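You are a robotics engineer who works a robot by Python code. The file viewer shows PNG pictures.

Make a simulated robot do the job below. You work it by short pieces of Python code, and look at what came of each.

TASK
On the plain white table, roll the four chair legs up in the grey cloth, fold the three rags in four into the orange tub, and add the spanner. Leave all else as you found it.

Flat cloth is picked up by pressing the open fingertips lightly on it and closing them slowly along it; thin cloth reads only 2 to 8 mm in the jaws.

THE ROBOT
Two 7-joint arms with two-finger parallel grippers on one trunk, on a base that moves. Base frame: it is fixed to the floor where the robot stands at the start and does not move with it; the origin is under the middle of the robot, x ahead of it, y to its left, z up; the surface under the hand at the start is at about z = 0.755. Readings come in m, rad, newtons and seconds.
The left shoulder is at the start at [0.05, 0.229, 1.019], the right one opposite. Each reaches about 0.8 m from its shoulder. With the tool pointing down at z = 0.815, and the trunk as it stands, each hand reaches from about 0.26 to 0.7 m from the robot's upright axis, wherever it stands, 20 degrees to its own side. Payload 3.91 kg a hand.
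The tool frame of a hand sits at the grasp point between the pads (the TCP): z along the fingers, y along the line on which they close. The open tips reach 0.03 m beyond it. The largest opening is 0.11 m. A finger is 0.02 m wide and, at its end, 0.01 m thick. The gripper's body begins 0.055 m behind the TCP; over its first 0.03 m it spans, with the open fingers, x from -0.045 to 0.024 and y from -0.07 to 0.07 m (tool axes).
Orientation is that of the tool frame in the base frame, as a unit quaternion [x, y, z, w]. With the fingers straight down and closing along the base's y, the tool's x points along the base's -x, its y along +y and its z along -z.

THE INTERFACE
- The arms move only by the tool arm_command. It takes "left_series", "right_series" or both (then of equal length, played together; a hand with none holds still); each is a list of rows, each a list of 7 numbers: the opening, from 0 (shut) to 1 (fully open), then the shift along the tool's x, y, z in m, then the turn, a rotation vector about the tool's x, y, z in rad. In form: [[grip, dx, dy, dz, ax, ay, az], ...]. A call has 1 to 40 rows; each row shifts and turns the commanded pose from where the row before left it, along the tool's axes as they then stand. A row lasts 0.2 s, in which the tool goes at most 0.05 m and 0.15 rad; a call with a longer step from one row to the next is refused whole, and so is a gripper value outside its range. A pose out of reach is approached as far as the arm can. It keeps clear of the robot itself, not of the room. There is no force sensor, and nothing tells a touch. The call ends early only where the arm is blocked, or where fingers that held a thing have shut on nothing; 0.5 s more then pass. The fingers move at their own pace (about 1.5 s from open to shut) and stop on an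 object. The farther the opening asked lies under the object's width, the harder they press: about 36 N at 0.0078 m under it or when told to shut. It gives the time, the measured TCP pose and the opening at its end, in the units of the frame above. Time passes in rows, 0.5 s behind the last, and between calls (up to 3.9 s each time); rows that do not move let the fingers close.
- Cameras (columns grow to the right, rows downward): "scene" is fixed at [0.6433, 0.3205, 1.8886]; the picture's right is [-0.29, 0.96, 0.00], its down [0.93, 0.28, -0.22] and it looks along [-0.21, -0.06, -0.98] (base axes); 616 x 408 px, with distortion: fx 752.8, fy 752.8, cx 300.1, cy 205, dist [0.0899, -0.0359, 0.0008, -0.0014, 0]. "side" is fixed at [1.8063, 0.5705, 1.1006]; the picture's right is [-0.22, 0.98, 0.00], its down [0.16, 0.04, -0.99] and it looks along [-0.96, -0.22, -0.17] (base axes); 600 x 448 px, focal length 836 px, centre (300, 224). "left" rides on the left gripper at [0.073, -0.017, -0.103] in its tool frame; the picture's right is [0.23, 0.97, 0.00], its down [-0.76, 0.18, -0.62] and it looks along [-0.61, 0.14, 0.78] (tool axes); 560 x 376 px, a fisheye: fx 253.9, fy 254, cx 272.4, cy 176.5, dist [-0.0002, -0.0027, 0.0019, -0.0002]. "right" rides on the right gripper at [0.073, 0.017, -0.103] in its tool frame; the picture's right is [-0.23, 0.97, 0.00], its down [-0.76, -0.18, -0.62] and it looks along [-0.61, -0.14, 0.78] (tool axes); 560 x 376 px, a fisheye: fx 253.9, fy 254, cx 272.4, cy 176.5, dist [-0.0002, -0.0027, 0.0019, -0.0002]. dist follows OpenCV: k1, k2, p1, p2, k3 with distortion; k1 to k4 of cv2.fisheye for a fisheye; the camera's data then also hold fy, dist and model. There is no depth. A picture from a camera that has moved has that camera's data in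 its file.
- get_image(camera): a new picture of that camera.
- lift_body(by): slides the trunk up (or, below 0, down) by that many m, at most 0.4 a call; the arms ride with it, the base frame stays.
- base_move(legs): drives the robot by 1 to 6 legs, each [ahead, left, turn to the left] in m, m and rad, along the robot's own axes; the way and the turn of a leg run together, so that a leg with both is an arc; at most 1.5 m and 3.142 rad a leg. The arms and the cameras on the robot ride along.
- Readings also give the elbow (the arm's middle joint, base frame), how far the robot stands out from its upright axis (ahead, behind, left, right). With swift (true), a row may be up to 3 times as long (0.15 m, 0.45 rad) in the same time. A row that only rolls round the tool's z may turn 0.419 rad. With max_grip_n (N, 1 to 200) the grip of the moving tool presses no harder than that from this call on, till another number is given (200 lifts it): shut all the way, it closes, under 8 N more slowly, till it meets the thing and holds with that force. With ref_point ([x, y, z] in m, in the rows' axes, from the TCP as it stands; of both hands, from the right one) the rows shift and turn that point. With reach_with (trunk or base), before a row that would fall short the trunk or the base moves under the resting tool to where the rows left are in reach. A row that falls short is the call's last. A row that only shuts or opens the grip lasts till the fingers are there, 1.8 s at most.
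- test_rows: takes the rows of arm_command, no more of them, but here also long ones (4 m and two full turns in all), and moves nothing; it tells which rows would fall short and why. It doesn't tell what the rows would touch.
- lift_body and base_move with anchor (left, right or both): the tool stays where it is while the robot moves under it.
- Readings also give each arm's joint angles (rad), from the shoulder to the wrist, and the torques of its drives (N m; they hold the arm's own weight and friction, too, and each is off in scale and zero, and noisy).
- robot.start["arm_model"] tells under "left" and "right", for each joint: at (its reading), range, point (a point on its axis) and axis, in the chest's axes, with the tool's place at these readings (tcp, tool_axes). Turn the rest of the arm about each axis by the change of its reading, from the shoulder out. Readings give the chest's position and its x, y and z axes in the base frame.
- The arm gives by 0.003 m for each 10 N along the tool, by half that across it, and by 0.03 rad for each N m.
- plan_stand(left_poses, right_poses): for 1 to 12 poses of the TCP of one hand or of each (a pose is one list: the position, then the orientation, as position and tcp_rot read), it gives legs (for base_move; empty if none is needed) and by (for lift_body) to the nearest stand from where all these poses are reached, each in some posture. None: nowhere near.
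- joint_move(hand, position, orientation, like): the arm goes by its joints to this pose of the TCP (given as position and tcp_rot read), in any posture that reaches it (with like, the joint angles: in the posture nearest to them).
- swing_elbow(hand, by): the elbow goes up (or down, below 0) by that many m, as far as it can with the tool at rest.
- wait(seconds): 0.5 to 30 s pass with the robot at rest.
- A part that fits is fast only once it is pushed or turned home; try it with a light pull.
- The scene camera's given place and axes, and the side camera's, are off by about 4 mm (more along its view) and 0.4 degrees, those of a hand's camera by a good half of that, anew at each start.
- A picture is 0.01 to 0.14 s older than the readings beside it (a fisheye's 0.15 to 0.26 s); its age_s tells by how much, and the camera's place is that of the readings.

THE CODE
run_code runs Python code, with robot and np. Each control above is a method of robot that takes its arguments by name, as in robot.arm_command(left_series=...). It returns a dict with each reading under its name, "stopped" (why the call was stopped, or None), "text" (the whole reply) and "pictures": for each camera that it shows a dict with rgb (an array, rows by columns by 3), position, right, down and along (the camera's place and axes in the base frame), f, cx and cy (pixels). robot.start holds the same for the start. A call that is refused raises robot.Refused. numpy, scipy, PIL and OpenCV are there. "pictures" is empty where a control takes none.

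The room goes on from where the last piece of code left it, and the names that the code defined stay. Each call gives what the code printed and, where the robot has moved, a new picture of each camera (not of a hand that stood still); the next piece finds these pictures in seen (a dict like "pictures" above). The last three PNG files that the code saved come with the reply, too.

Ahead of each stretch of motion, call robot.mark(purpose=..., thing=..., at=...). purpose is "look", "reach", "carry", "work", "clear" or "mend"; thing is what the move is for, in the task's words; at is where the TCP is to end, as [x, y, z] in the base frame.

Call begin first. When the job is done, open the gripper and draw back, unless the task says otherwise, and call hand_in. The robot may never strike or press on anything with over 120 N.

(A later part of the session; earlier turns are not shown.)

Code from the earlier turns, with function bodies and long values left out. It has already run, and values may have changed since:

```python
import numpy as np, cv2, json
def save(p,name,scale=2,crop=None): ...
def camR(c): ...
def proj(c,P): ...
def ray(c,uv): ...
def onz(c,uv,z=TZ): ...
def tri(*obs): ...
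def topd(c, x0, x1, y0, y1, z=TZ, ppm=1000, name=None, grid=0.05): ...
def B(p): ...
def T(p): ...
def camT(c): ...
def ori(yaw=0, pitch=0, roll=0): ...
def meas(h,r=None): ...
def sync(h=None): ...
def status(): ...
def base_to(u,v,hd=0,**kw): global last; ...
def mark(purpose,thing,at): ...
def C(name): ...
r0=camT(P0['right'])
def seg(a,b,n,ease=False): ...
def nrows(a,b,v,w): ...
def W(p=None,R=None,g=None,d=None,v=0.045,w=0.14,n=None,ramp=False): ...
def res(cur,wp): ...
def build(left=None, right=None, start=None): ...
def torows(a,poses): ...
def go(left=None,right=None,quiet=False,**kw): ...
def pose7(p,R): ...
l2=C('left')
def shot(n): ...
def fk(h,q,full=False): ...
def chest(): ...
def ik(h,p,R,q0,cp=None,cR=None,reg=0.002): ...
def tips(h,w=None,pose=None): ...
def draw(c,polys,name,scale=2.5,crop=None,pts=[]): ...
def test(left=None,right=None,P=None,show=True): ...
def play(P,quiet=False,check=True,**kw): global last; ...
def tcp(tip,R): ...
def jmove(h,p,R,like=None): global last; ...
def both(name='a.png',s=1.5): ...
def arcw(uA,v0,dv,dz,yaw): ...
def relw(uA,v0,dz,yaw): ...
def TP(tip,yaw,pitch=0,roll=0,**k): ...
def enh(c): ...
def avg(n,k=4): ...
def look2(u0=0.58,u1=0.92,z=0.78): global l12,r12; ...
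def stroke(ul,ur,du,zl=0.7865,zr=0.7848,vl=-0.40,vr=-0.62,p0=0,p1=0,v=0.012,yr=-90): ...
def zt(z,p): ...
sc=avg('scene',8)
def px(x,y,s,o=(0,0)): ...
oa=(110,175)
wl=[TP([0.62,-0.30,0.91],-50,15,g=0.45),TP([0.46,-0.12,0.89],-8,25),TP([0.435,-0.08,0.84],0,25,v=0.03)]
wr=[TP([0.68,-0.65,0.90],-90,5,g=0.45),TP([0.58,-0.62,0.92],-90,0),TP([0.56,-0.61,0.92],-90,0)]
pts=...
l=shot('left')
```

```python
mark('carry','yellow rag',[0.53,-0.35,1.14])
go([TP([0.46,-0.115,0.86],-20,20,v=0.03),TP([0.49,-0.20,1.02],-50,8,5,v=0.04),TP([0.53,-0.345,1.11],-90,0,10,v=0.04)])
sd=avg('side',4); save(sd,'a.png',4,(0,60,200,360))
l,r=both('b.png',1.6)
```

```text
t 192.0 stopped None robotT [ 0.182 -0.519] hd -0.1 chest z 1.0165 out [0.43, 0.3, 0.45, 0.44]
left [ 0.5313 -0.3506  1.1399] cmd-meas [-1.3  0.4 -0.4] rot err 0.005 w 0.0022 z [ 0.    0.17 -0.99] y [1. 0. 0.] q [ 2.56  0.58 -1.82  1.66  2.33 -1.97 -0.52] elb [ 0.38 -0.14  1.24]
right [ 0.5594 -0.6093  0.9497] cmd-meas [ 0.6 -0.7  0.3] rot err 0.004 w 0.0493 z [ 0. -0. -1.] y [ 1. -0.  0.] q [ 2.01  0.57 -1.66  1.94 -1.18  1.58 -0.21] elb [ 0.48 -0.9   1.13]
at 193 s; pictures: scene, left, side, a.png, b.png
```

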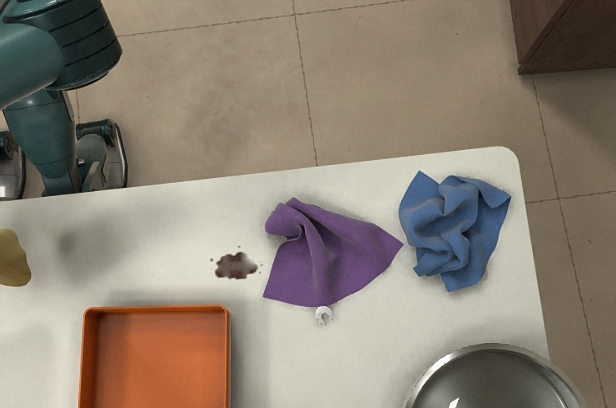

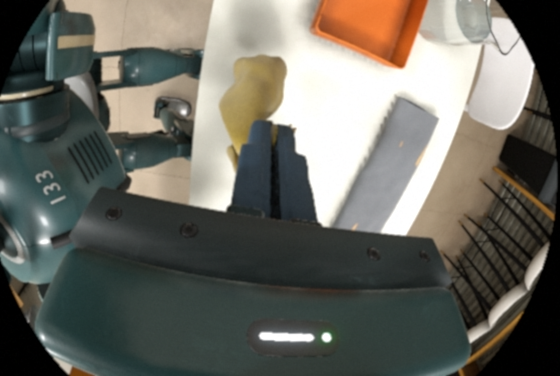

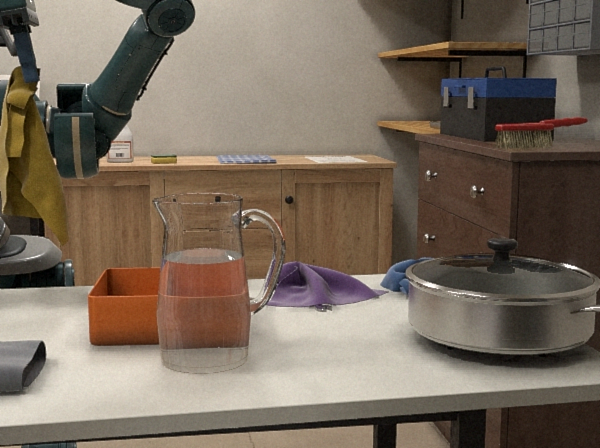

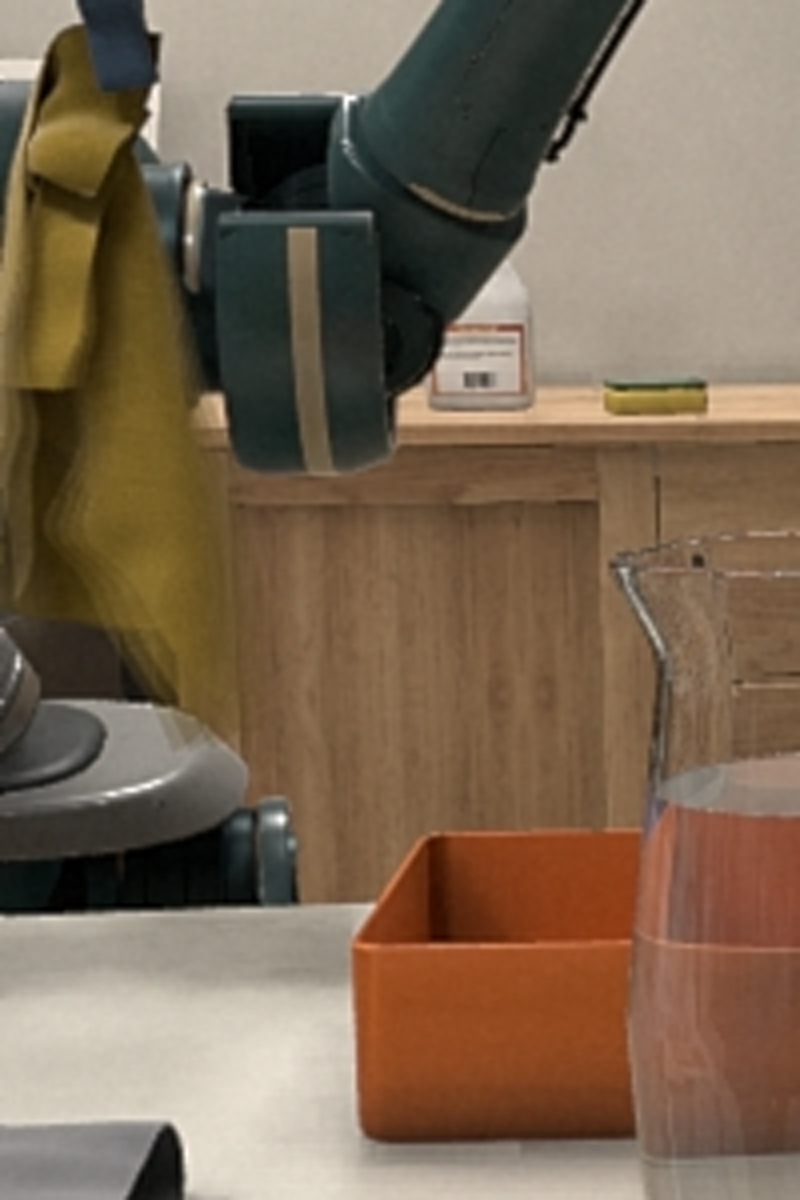

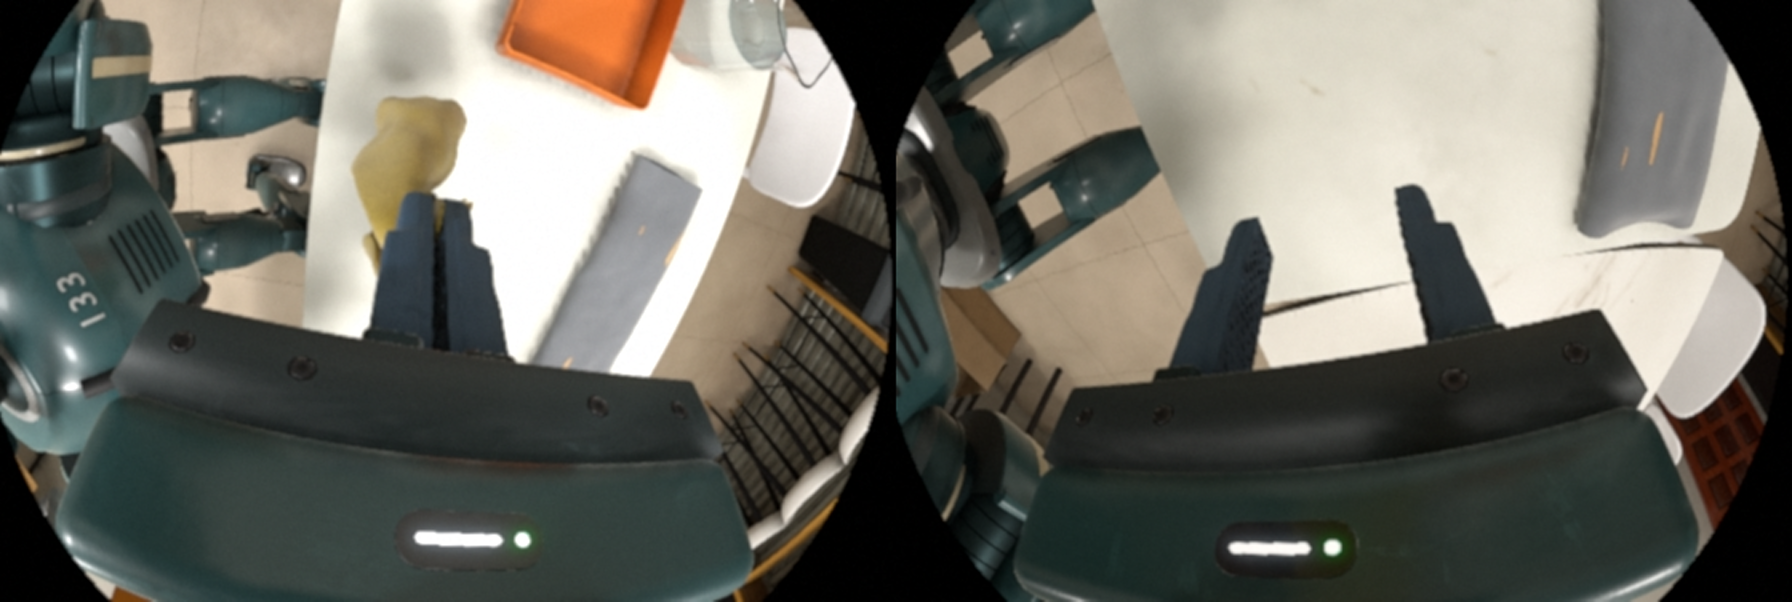

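```python
sd=avg('side',4); save(enh(sd),'a.png',6,(0,50,110,260))
l=avg('left',2); save(l,'b.png',5,(180,20,380,220))
print(onz(sd,(25,80),1.11))
for q in [(25,82),(25,108),(15,157),(5,210),(58,250)]:
    d=ray(sd,q); t=(0.53-sd['position'][0])/d[0]; print(q,(sd['position']+t*d).round(3))
```

```text
[-0.91243694 -0.54929984  1.11      ]
(25, 82) [ 0.53  -0.362  1.102]
(25, 108) [ 0.53  -0.364  1.063]
(15, 157) [ 0.53  -0.383  0.987]
(5, 210) [ 0.53  -0.403  0.905]
(58, 250) [ 0.53  -0.326  0.838]
at 197 s; pictures: a.png, b.png
```

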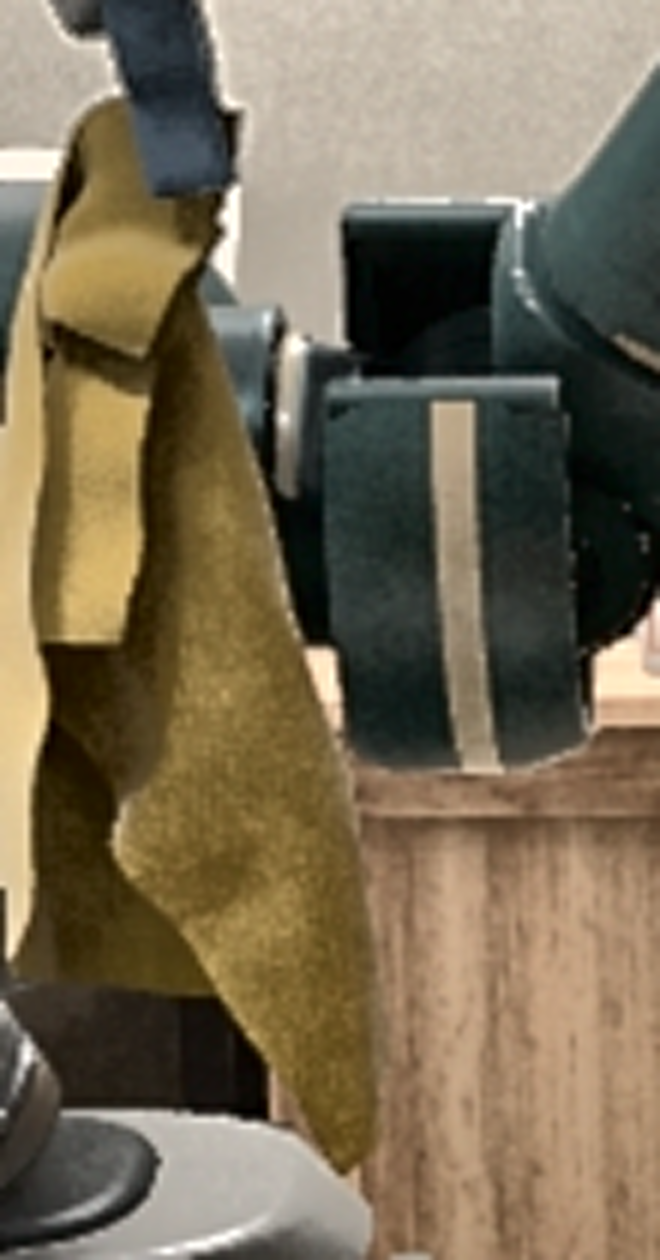

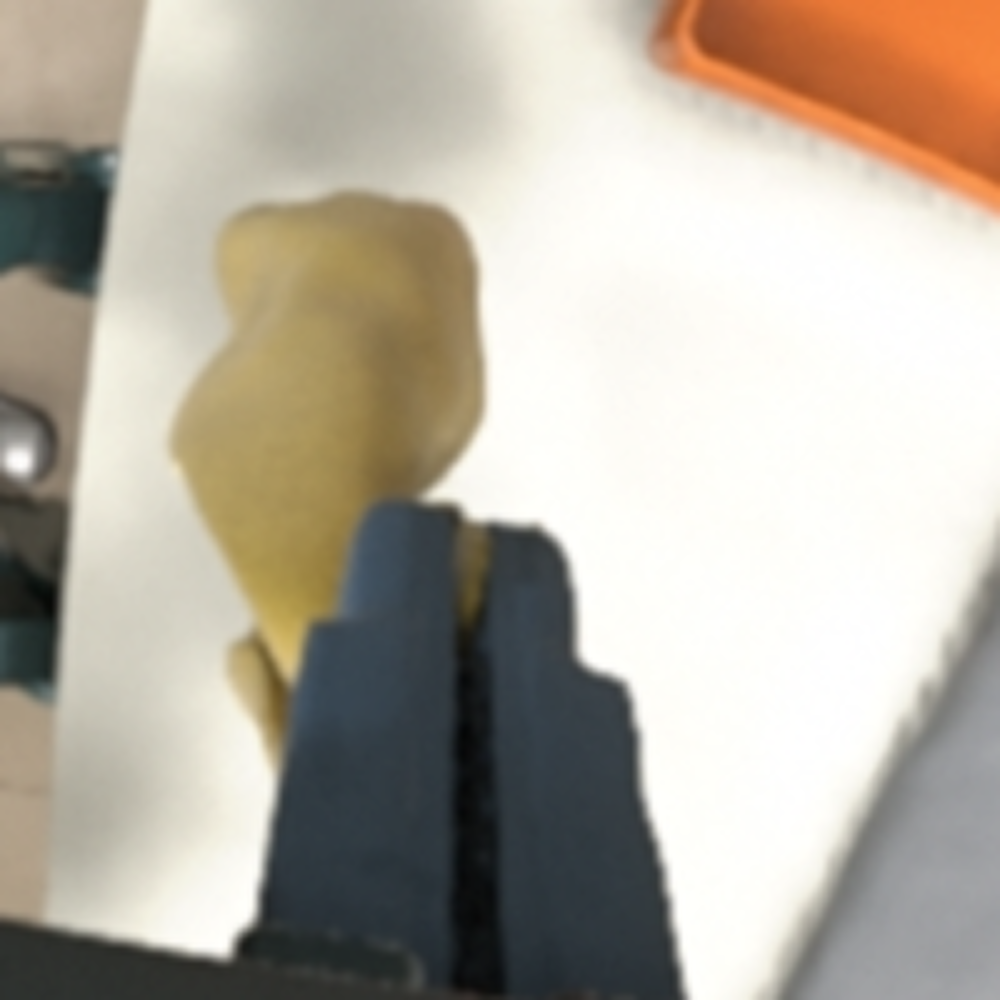

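```python
mark('work','yellow rag',[0.50,-0.15,0.81])
go([TP([0.51,-0.44,1.045],-90,0,5,v=0.035),TP([0.505,-0.41,1.01],-90,0,0,v=0.025),TP([0.50,-0.28,0.88],-90,0,-12,v=0.03),TP([0.495,-0.16,0.785],-90,0,-25,v=0.03)])
sc=avg('scene',4); sd=avg('side',4)
save(sc,'a.png',5,(0,170,240,330)); save(sd,'c.png',6,(0,220,200,340))
l,r=both('b.png',1.6)
```

```text
t 200.9 stopped None robotT [ 0.182 -0.519] hd -0.1 chest z 1.0165 out [0.43, 0.3, 0.6, 0.44]
left [ 0.4963 -0.1473  0.8117] cmd-meas [-1.3 -0.   0.5] rot err 0.004 w 0.0022 z [ 0.   -0.42 -0.91] y [ 1.  0. -0.] q [ 2.07  1.73 -2.13  2.07  1.88 -1.41 -1.25] elb [0.21 0.02 0.99]
right [ 0.5596 -0.6096  0.9497] cmd-meas [ 0.4 -0.4  0.3] rot err 0.005 w 0.0493 z [ 0. -0. -1.] y [ 1. -0.  0.] q [ 2.01  0.57 -1.66  1.94 -1.18  1.58 -0.21] elb [ 0.48 -0.9   1.13]
at 201 s; pictures: scene, left, side, a.png, c.png, b.png
```

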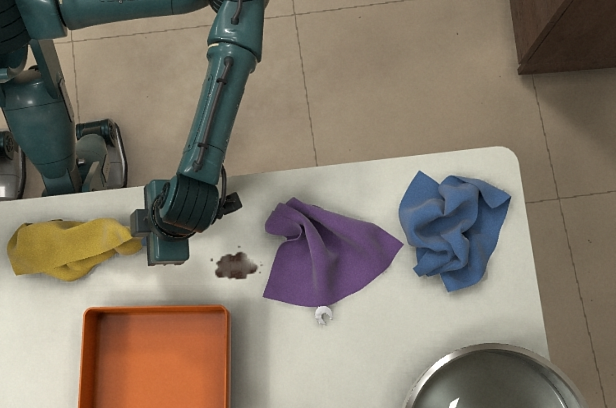

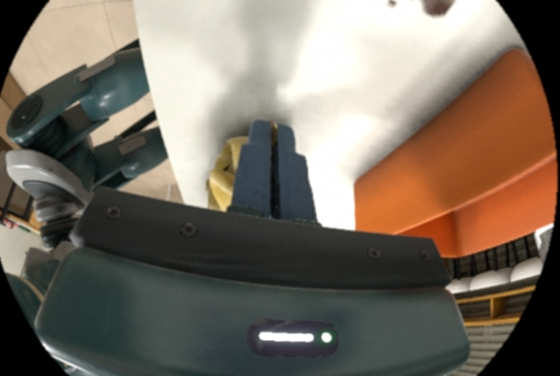

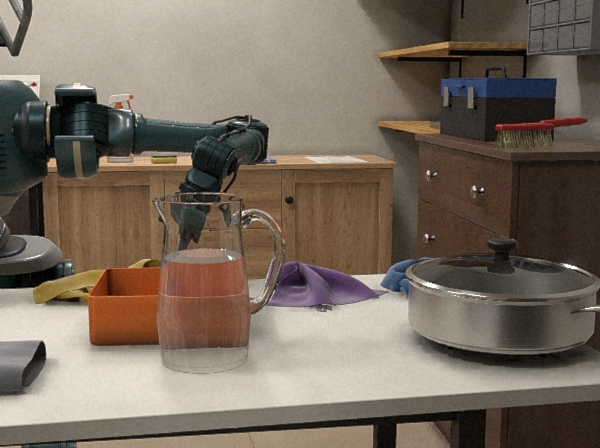

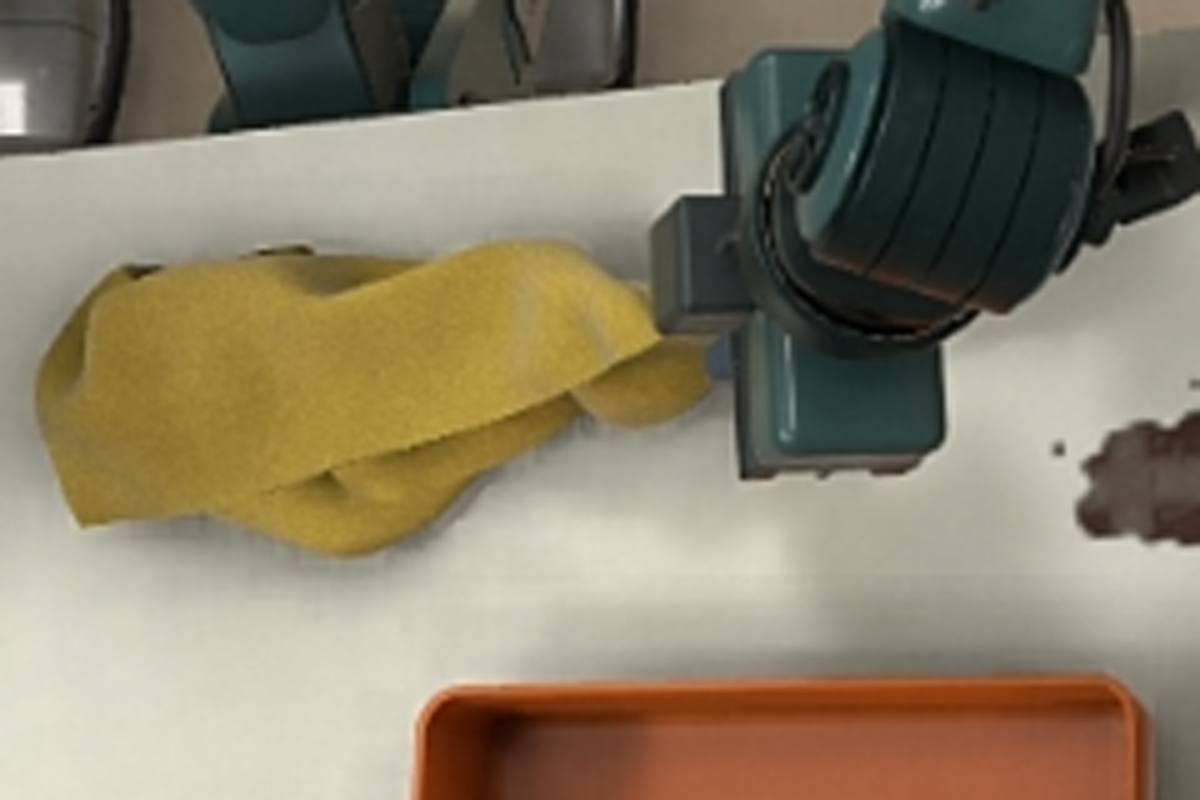

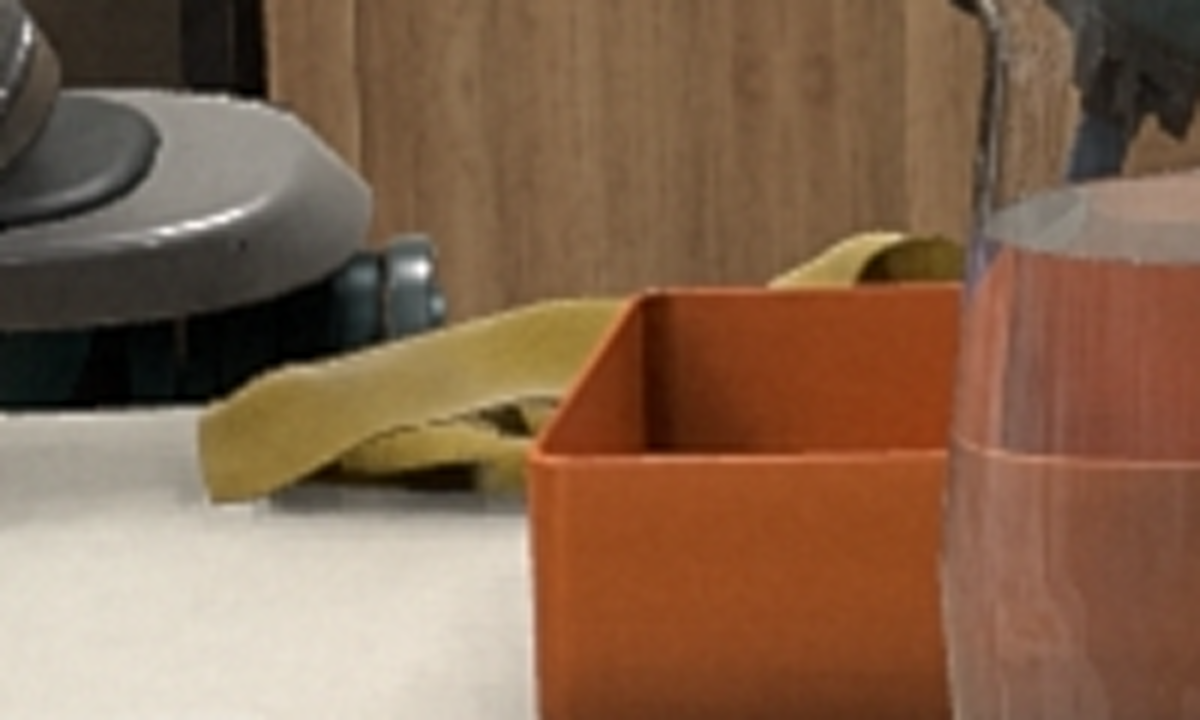

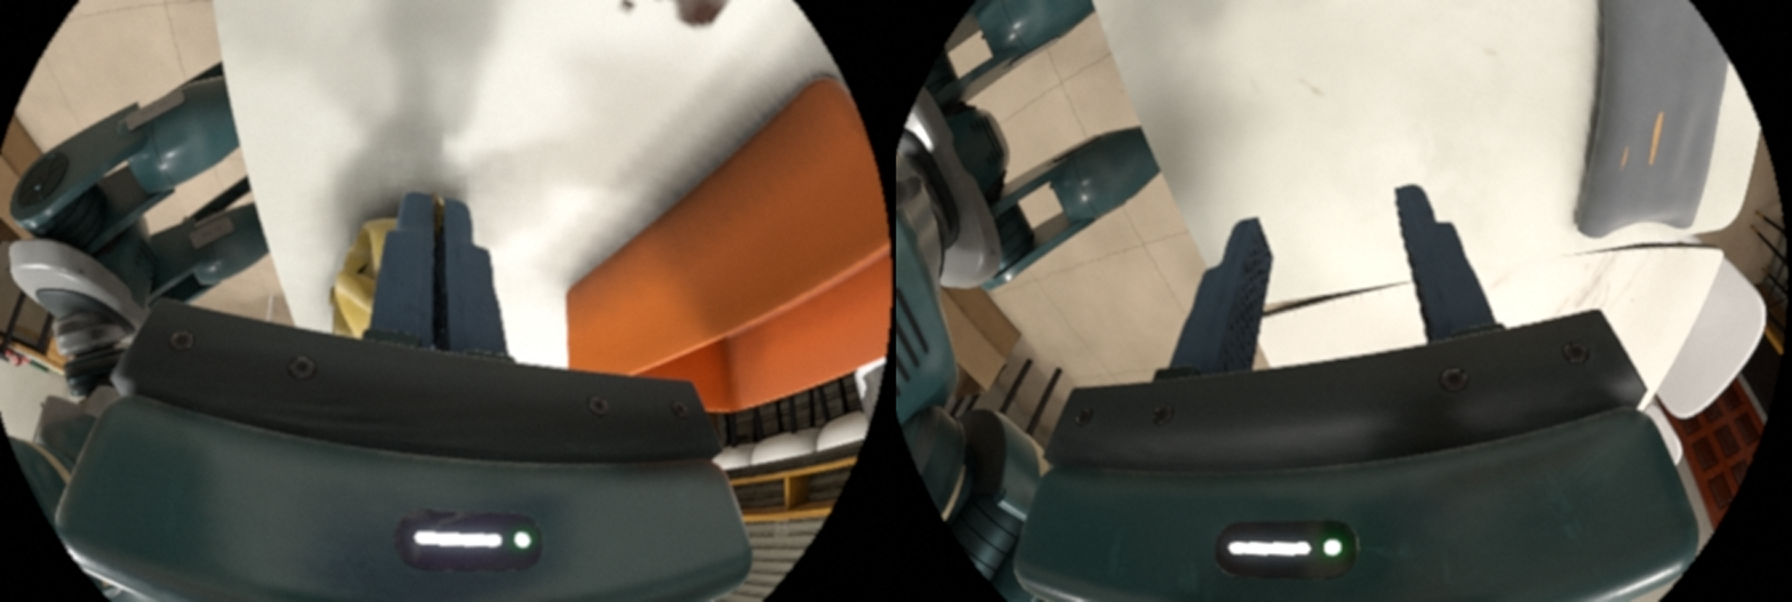

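```python
o1=(0,170); o2=(0,220)
print('corner',tri((sc,px(82,526,5,o1)),(sd,px(212,503,6,o2))))
print('fold',tri((sc,px(35,392,5,o1)),(sd,px(198,420,6,o2))))
for q in [(140,520),(200,510),(320,472),(575,390)]:
    print(q,[onz(sc,px(*q,5,o1),z).round(3).tolist() for z in (0.76,0.78,0.80)])
topd(sc,0.40,0.62,-0.44,-0.12,z=0.77,ppm=4000,grid=0.02,name='a.png')
pts=[onz(sc,px(*q,5,o1),z) for q in [(140,520),(200,510),(320,472),(575,390)] for z in np.arange(0.755,0.826,0.01)]
draw(sd,[],'b.png',10,(10,240,170,320),pts=pts)
```

```text
corner (array([ 0.5247927 , -0.36562539,  0.75103104]), [0.000537128929073597, 0.0005394942385685694])
fold (array([ 0.4853079 , -0.37340416,  0.76453564]), [0.00047561084081907437, 0.0004777416161613687])
(140, 520) [[0.526, -0.345, 0.76], [0.53, -0.338, 0.78], [0.533, -0.331, 0.8]]
(200, 510) [[0.525, -0.328, 0.76], [0.529, -0.321, 0.78], [0.532, -0.315, 0.8]]
(320, 472) [[0.518, -0.292, 0.76], [0.522, -0.286, 0.78], [0.525, -0.28, 0.8]]
(575, 390) [[0.502, -0.216, 0.76], [0.506, -0.212, 0.78], [0.509, -0.207, 0.8]]
at 201 s; pictures: a.png, b.png
```

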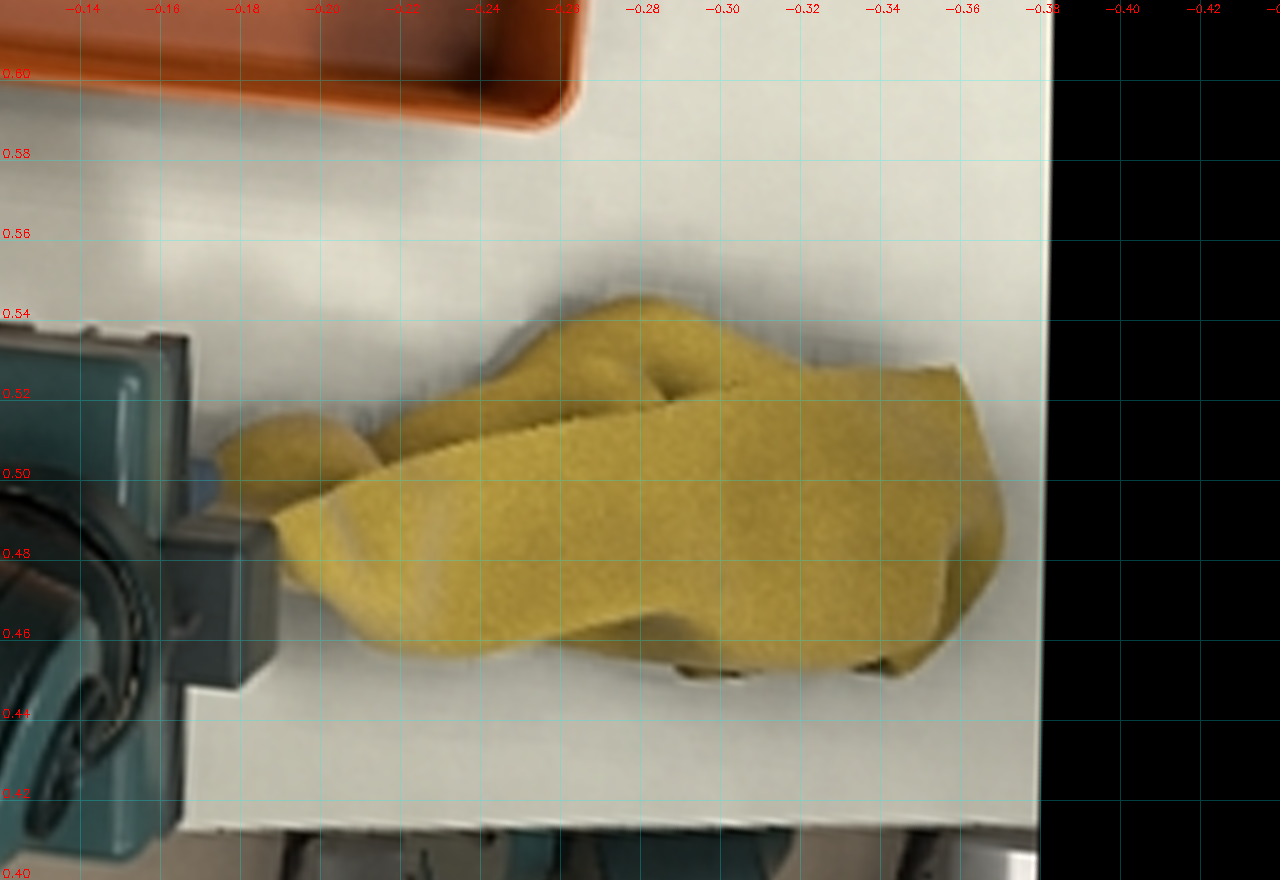

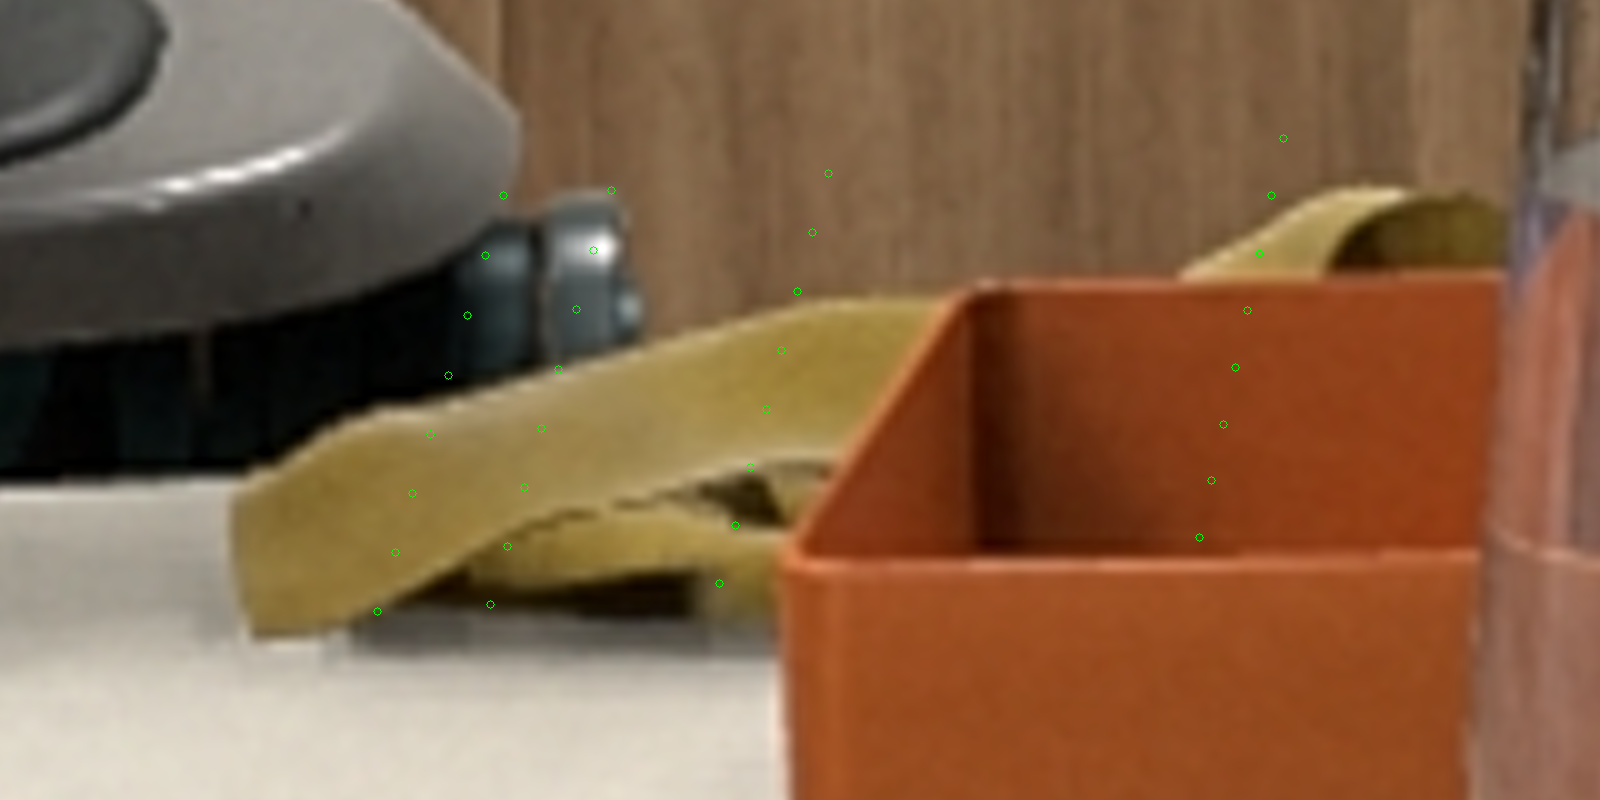

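```python
mark('reach','yellow rag',[0.513,-0.356,0.82])
go(right=[TP([0.52,-0.42,0.85],-90,0,g=0.36),TP([0.513,-0.357,0.795],-90,-3,v=0.03)])
r=avg('right',3); save(r,'a.png',3)
im=topd(r,0.42,0.60,-0.44,-0.24,z=0.757,ppm=5000,grid=0.02,name='b.png')
```

```text
t 203.2 stopped None robotT [ 0.182 -0.519] hd -0.1 chest z 1.0164 out [0.4, 0.3, 0.6, 0.3]
left [ 0.4962 -0.1477  0.8121] cmd-meas [-1.2  0.4  0.1] rot err 0.004 w 0.0022 z [-0.   -0.42 -0.91] y [ 1.  0. -0.] q [ 2.07  1.74 -2.13  2.07  1.88 -1.41 -1.25] elb [0.21 0.02 0.99]
right [ 0.5143 -0.3563  0.8239] cmd-meas [ 0.3 -0.7  1.1] rot err 0.006 w 0.0392 z [-0.05 -0.01 -1.  ] y [ 1.   -0.   -0.05] q [ 1.77 -0.26 -1.77  1.42 -1.28  1.36  0.05] elb [ 0.52 -0.65  1.07]
at 203 s; pictures: scene, right, side, a.png, b.png
```

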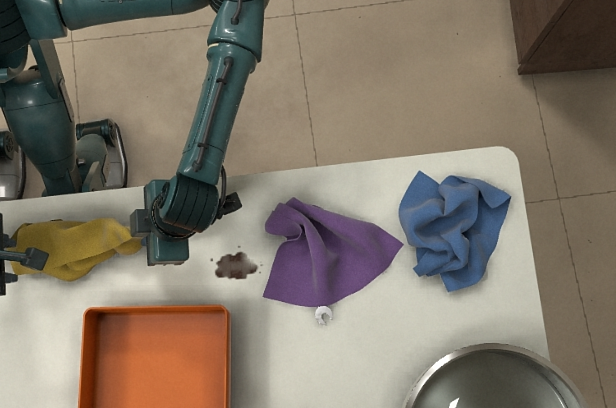

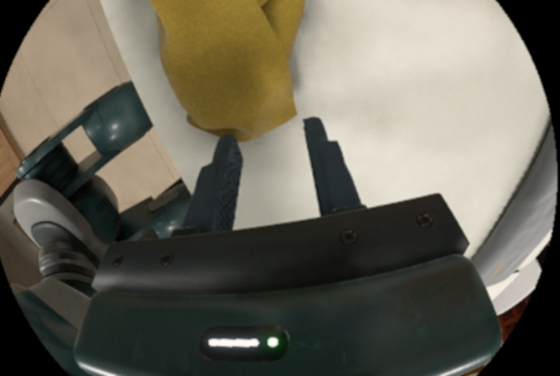

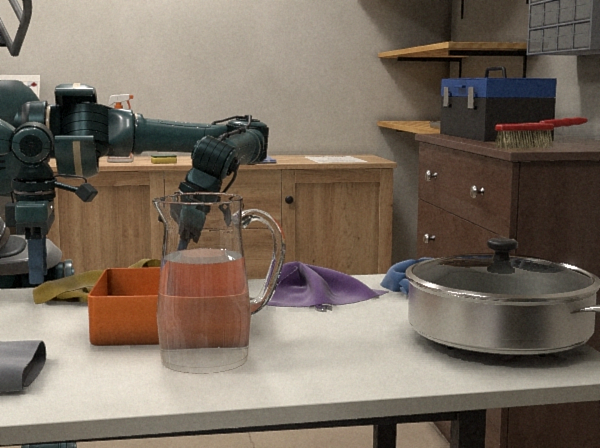

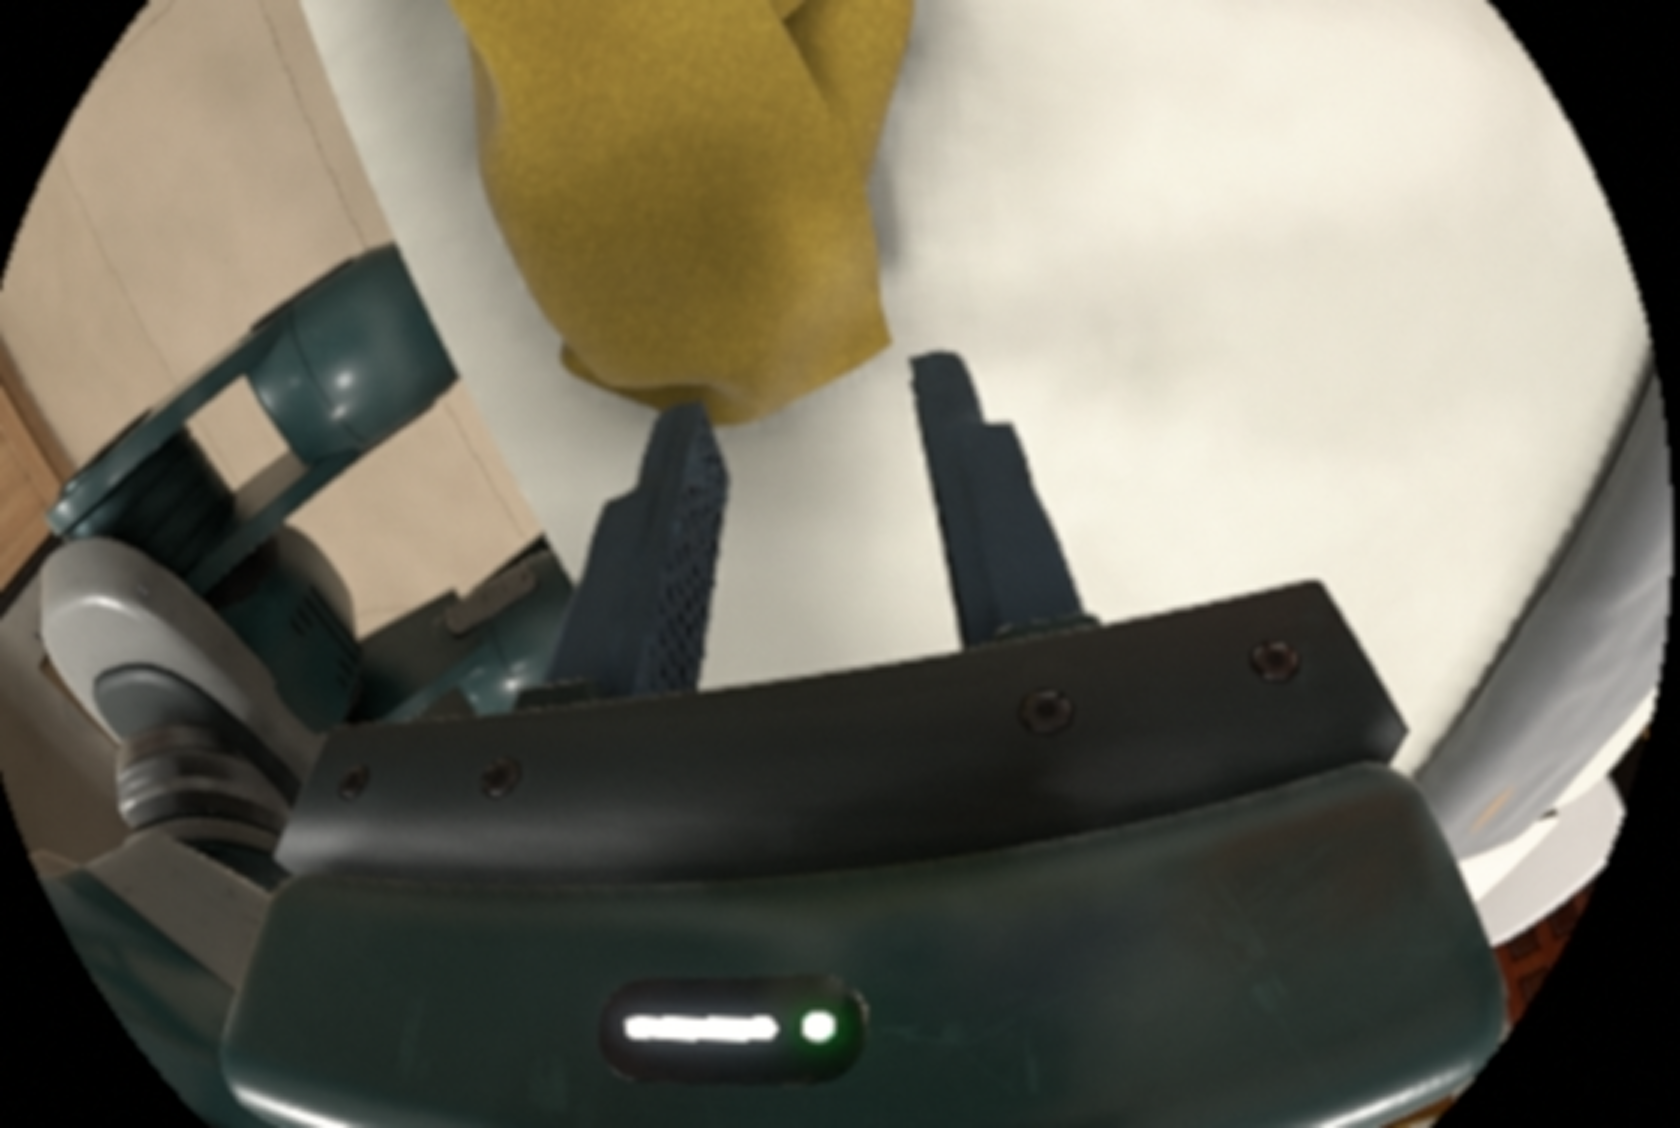

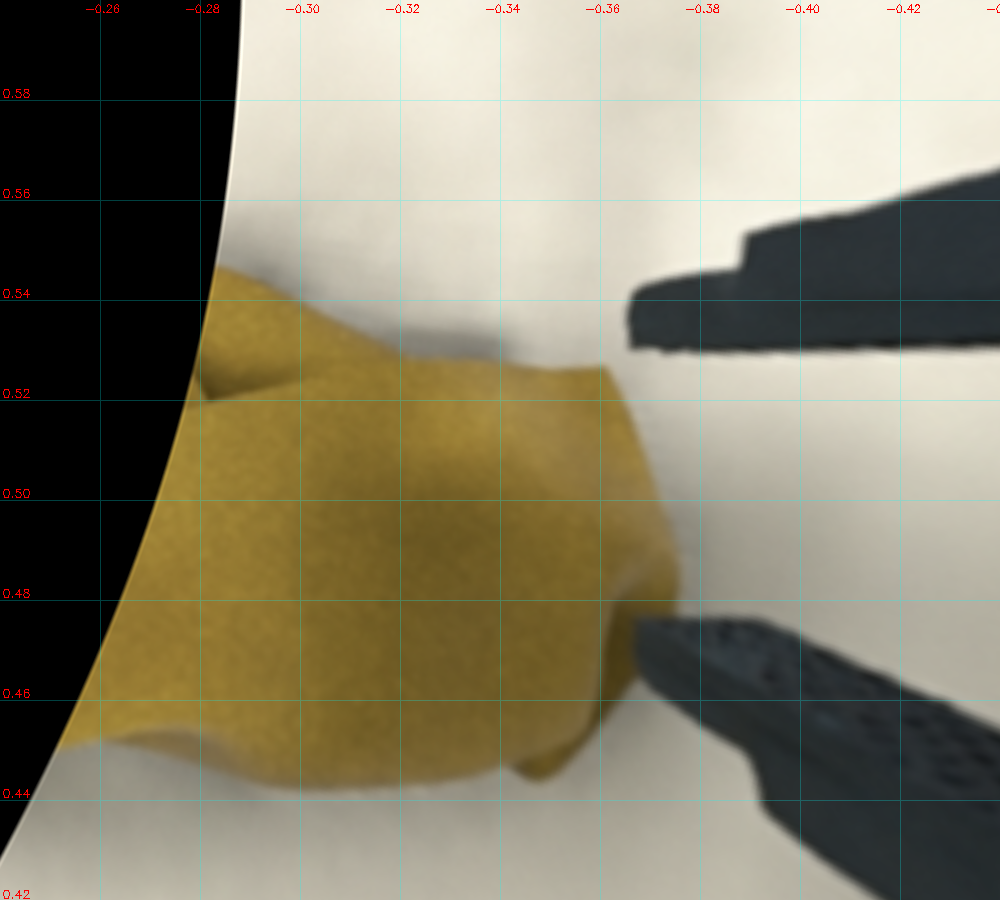

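```python
mark('reach','yellow rag',[0.501,-0.352,0.785])
go(right=[TP([0.519,-0.352,0.765],-90,-3,g=0.345,v=0.02),TP([0.519,-0.352,0.7548],-90,-3,v=0.005)])
r=shot('right'); save(r,'a.png',5,(170,20,370,200))
go(right=[TP([0.502,-0.352,0.7545],-90,-3,g=0,n=6,ramp=True),W(n=1)])
r=shot('right'); save(r,'b.png',5,(170,20,370,200))
save(avg('side',3),'c.png',8,(0,240,130,330))
```

```text
t 204.4 stopped None robotT [ 0.182 -0.519] hd -0.1 chest z 1.0165 out [0.4, 0.3, 0.6, 0.3]
left [ 0.4959 -0.1476  0.8123] cmd-meas [-0.9  0.3 -0.1] rot err 0.004 w 0.0022 z [ 0.   -0.42 -0.91] y [ 1.  0. -0.] q [ 2.07  1.74 -2.13  2.07  1.88 -1.41 -1.25] elb [0.21 0.02 0.99]
right [ 0.5202 -0.3506  0.7867] cmd-meas [ 0.4 -1.4 -1.9] rot err 0.005 w 0.0392 z [-0.05 -0.   -1.  ] y [ 1.   -0.   -0.05] q [ 1.7  -0.29 -1.83  1.36 -1.33  1.31  0.03] elb [ 0.52 -0.64  1.05]
t 206.1 stopped None robotT [ 0.182 -0.519] hd -0.1 chest z 1.0157 out [0.4, 0.3, 0.6, 0.3]
left [ 0.496  -0.1476  0.8122] cmd-meas [-1.   0.3 -0. ] rot err 0.004 w 0.0022 z [ 0.   -0.42 -0.91] y [ 1.  0. -0.] q [ 2.08  1.74 -2.13  2.07  1.89 -1.41 -1.25] elb [0.21 0.02 0.99]
right [ 0.5044 -0.3511  0.7875] cmd-meas [-0.9 -0.9 -3. ] rot err 0.007 w 0.0079 z [-0.05  0.01 -1.  ] y [ 1.   -0.   -0.05] q [ 1.73 -0.29 -1.84  1.42 -1.31  1.28  0.08] elb [ 0.52 -0.64  1.06]
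at 206 s; pictures: scene, right, side, a.png, b.png, c.png
```

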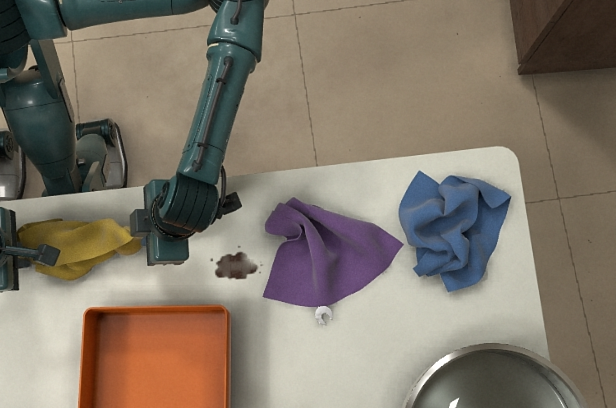

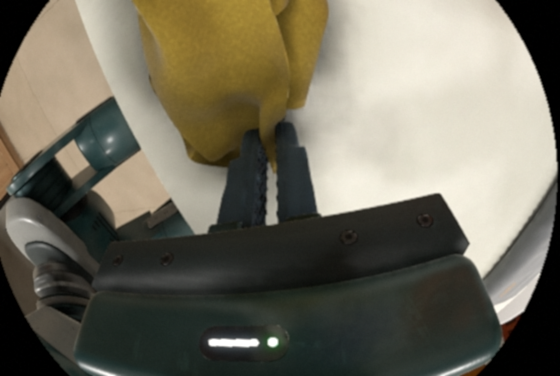

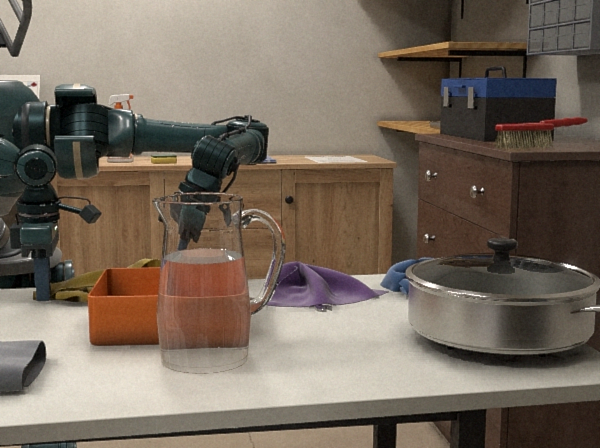

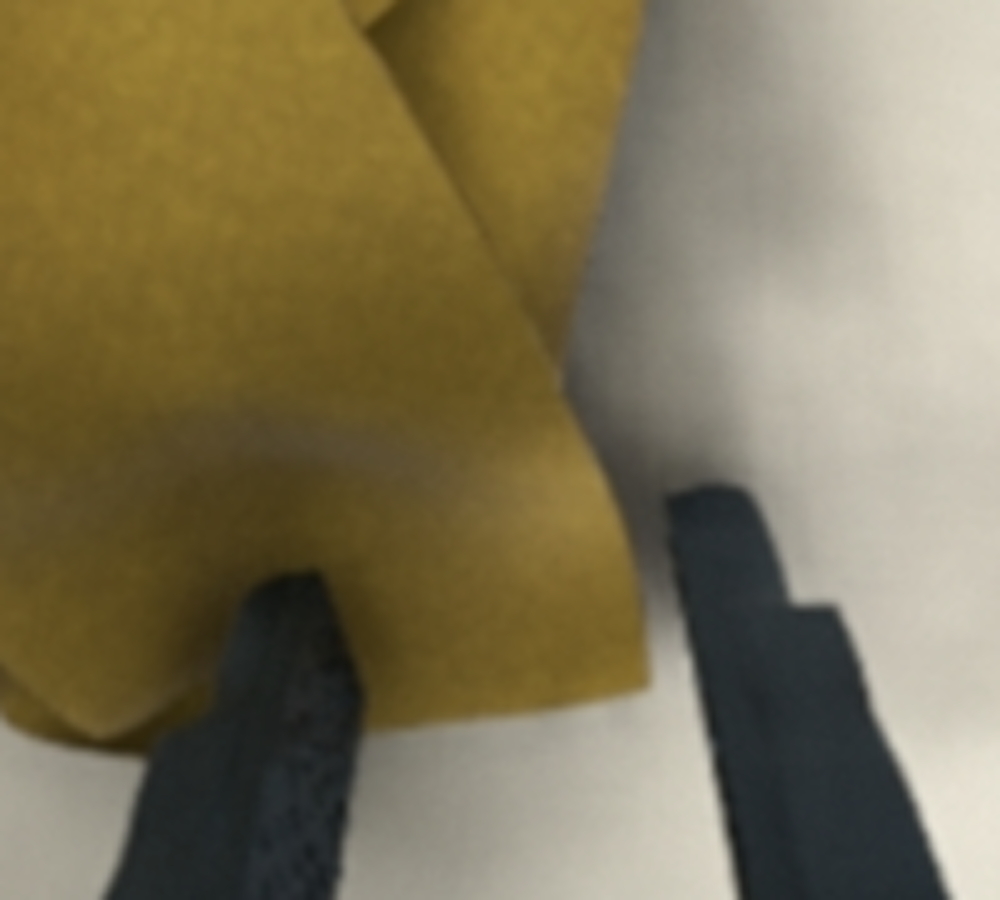

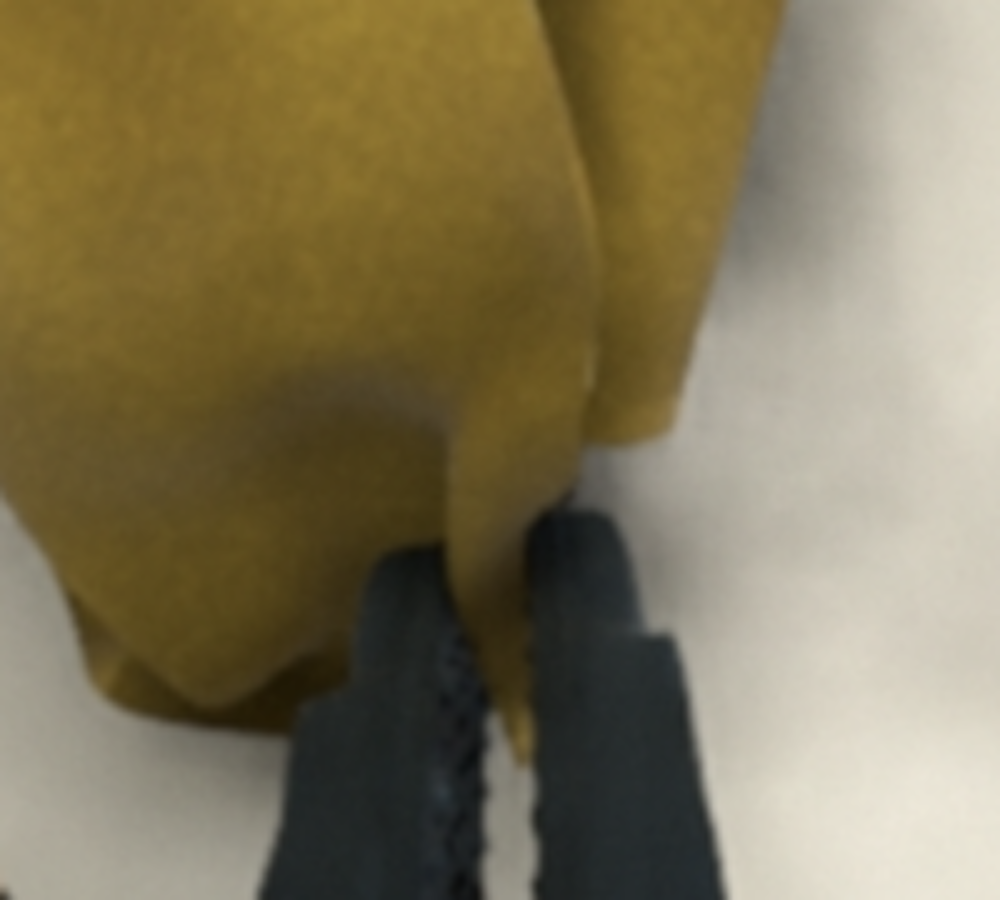

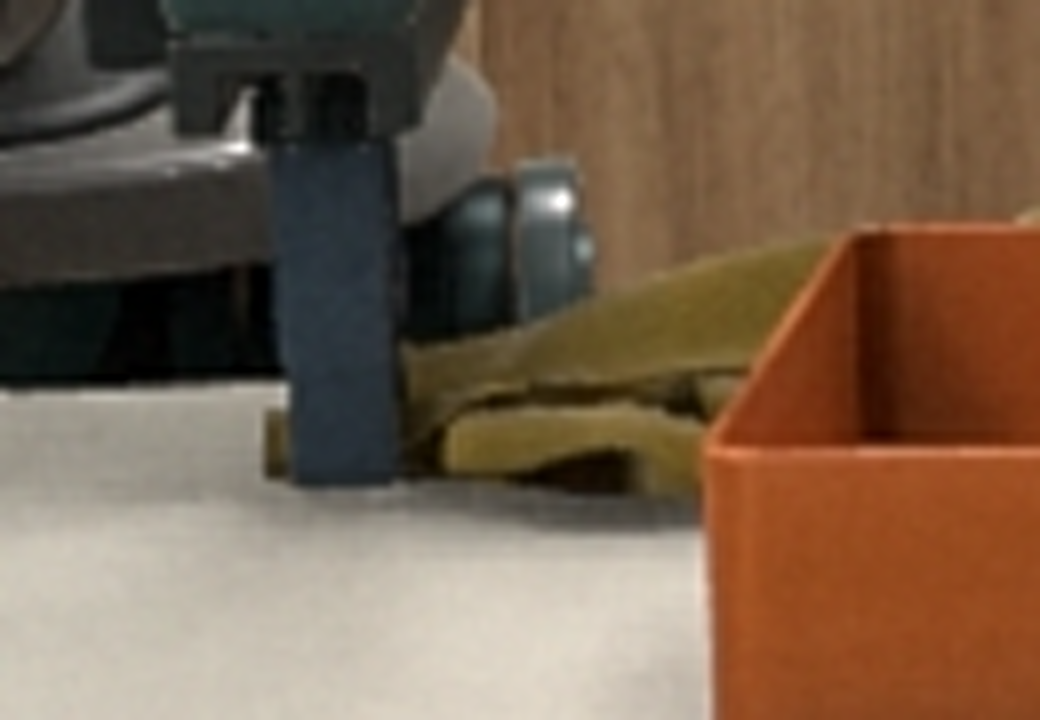

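```python
mark('work','yellow rag',[0.50,-0.39,1.08])
go([TP([0.495,-0.16,0.80],-90,0,-22,v=0.015),TP([0.50,-0.185,1.05],-90,0,0,v=0.035)],[TP([0.502,-0.355,0.775],-90,-3,v=0.015),TP([0.50,-0.39,1.05],-90,0,0,v=0.035)])
```

```text
t 208.6 stopped None robotT [ 0.182 -0.519] hd -0.1 chest z 1.0169 out [0.38, 0.3, 0.58, 0.3]
left [ 0.5016 -0.1847  1.0797] cmd-meas [-1.6 -0.3  0.3] rot err 0.003 w 0.0022 z [-0.  0. -1.] y [ 1.  0. -0.] q [ 2.67  1.18 -1.99  1.91  2.17 -2.01 -0.79] elb [ 0.3  -0.01  1.13]
right [ 0.4994 -0.389   1.0794] cmd-meas [ 0.6 -1.   0.6] rot err 0.004 w 0.0023 z [ 0.  0. -1.] y [ 1. -0.  0.] q [ 2.19 -0.16 -1.4   1.28 -1.    1.78 -0.02] elb [ 0.48 -0.68  1.19]
at 209 s; pictures: scene, right, left, side
```

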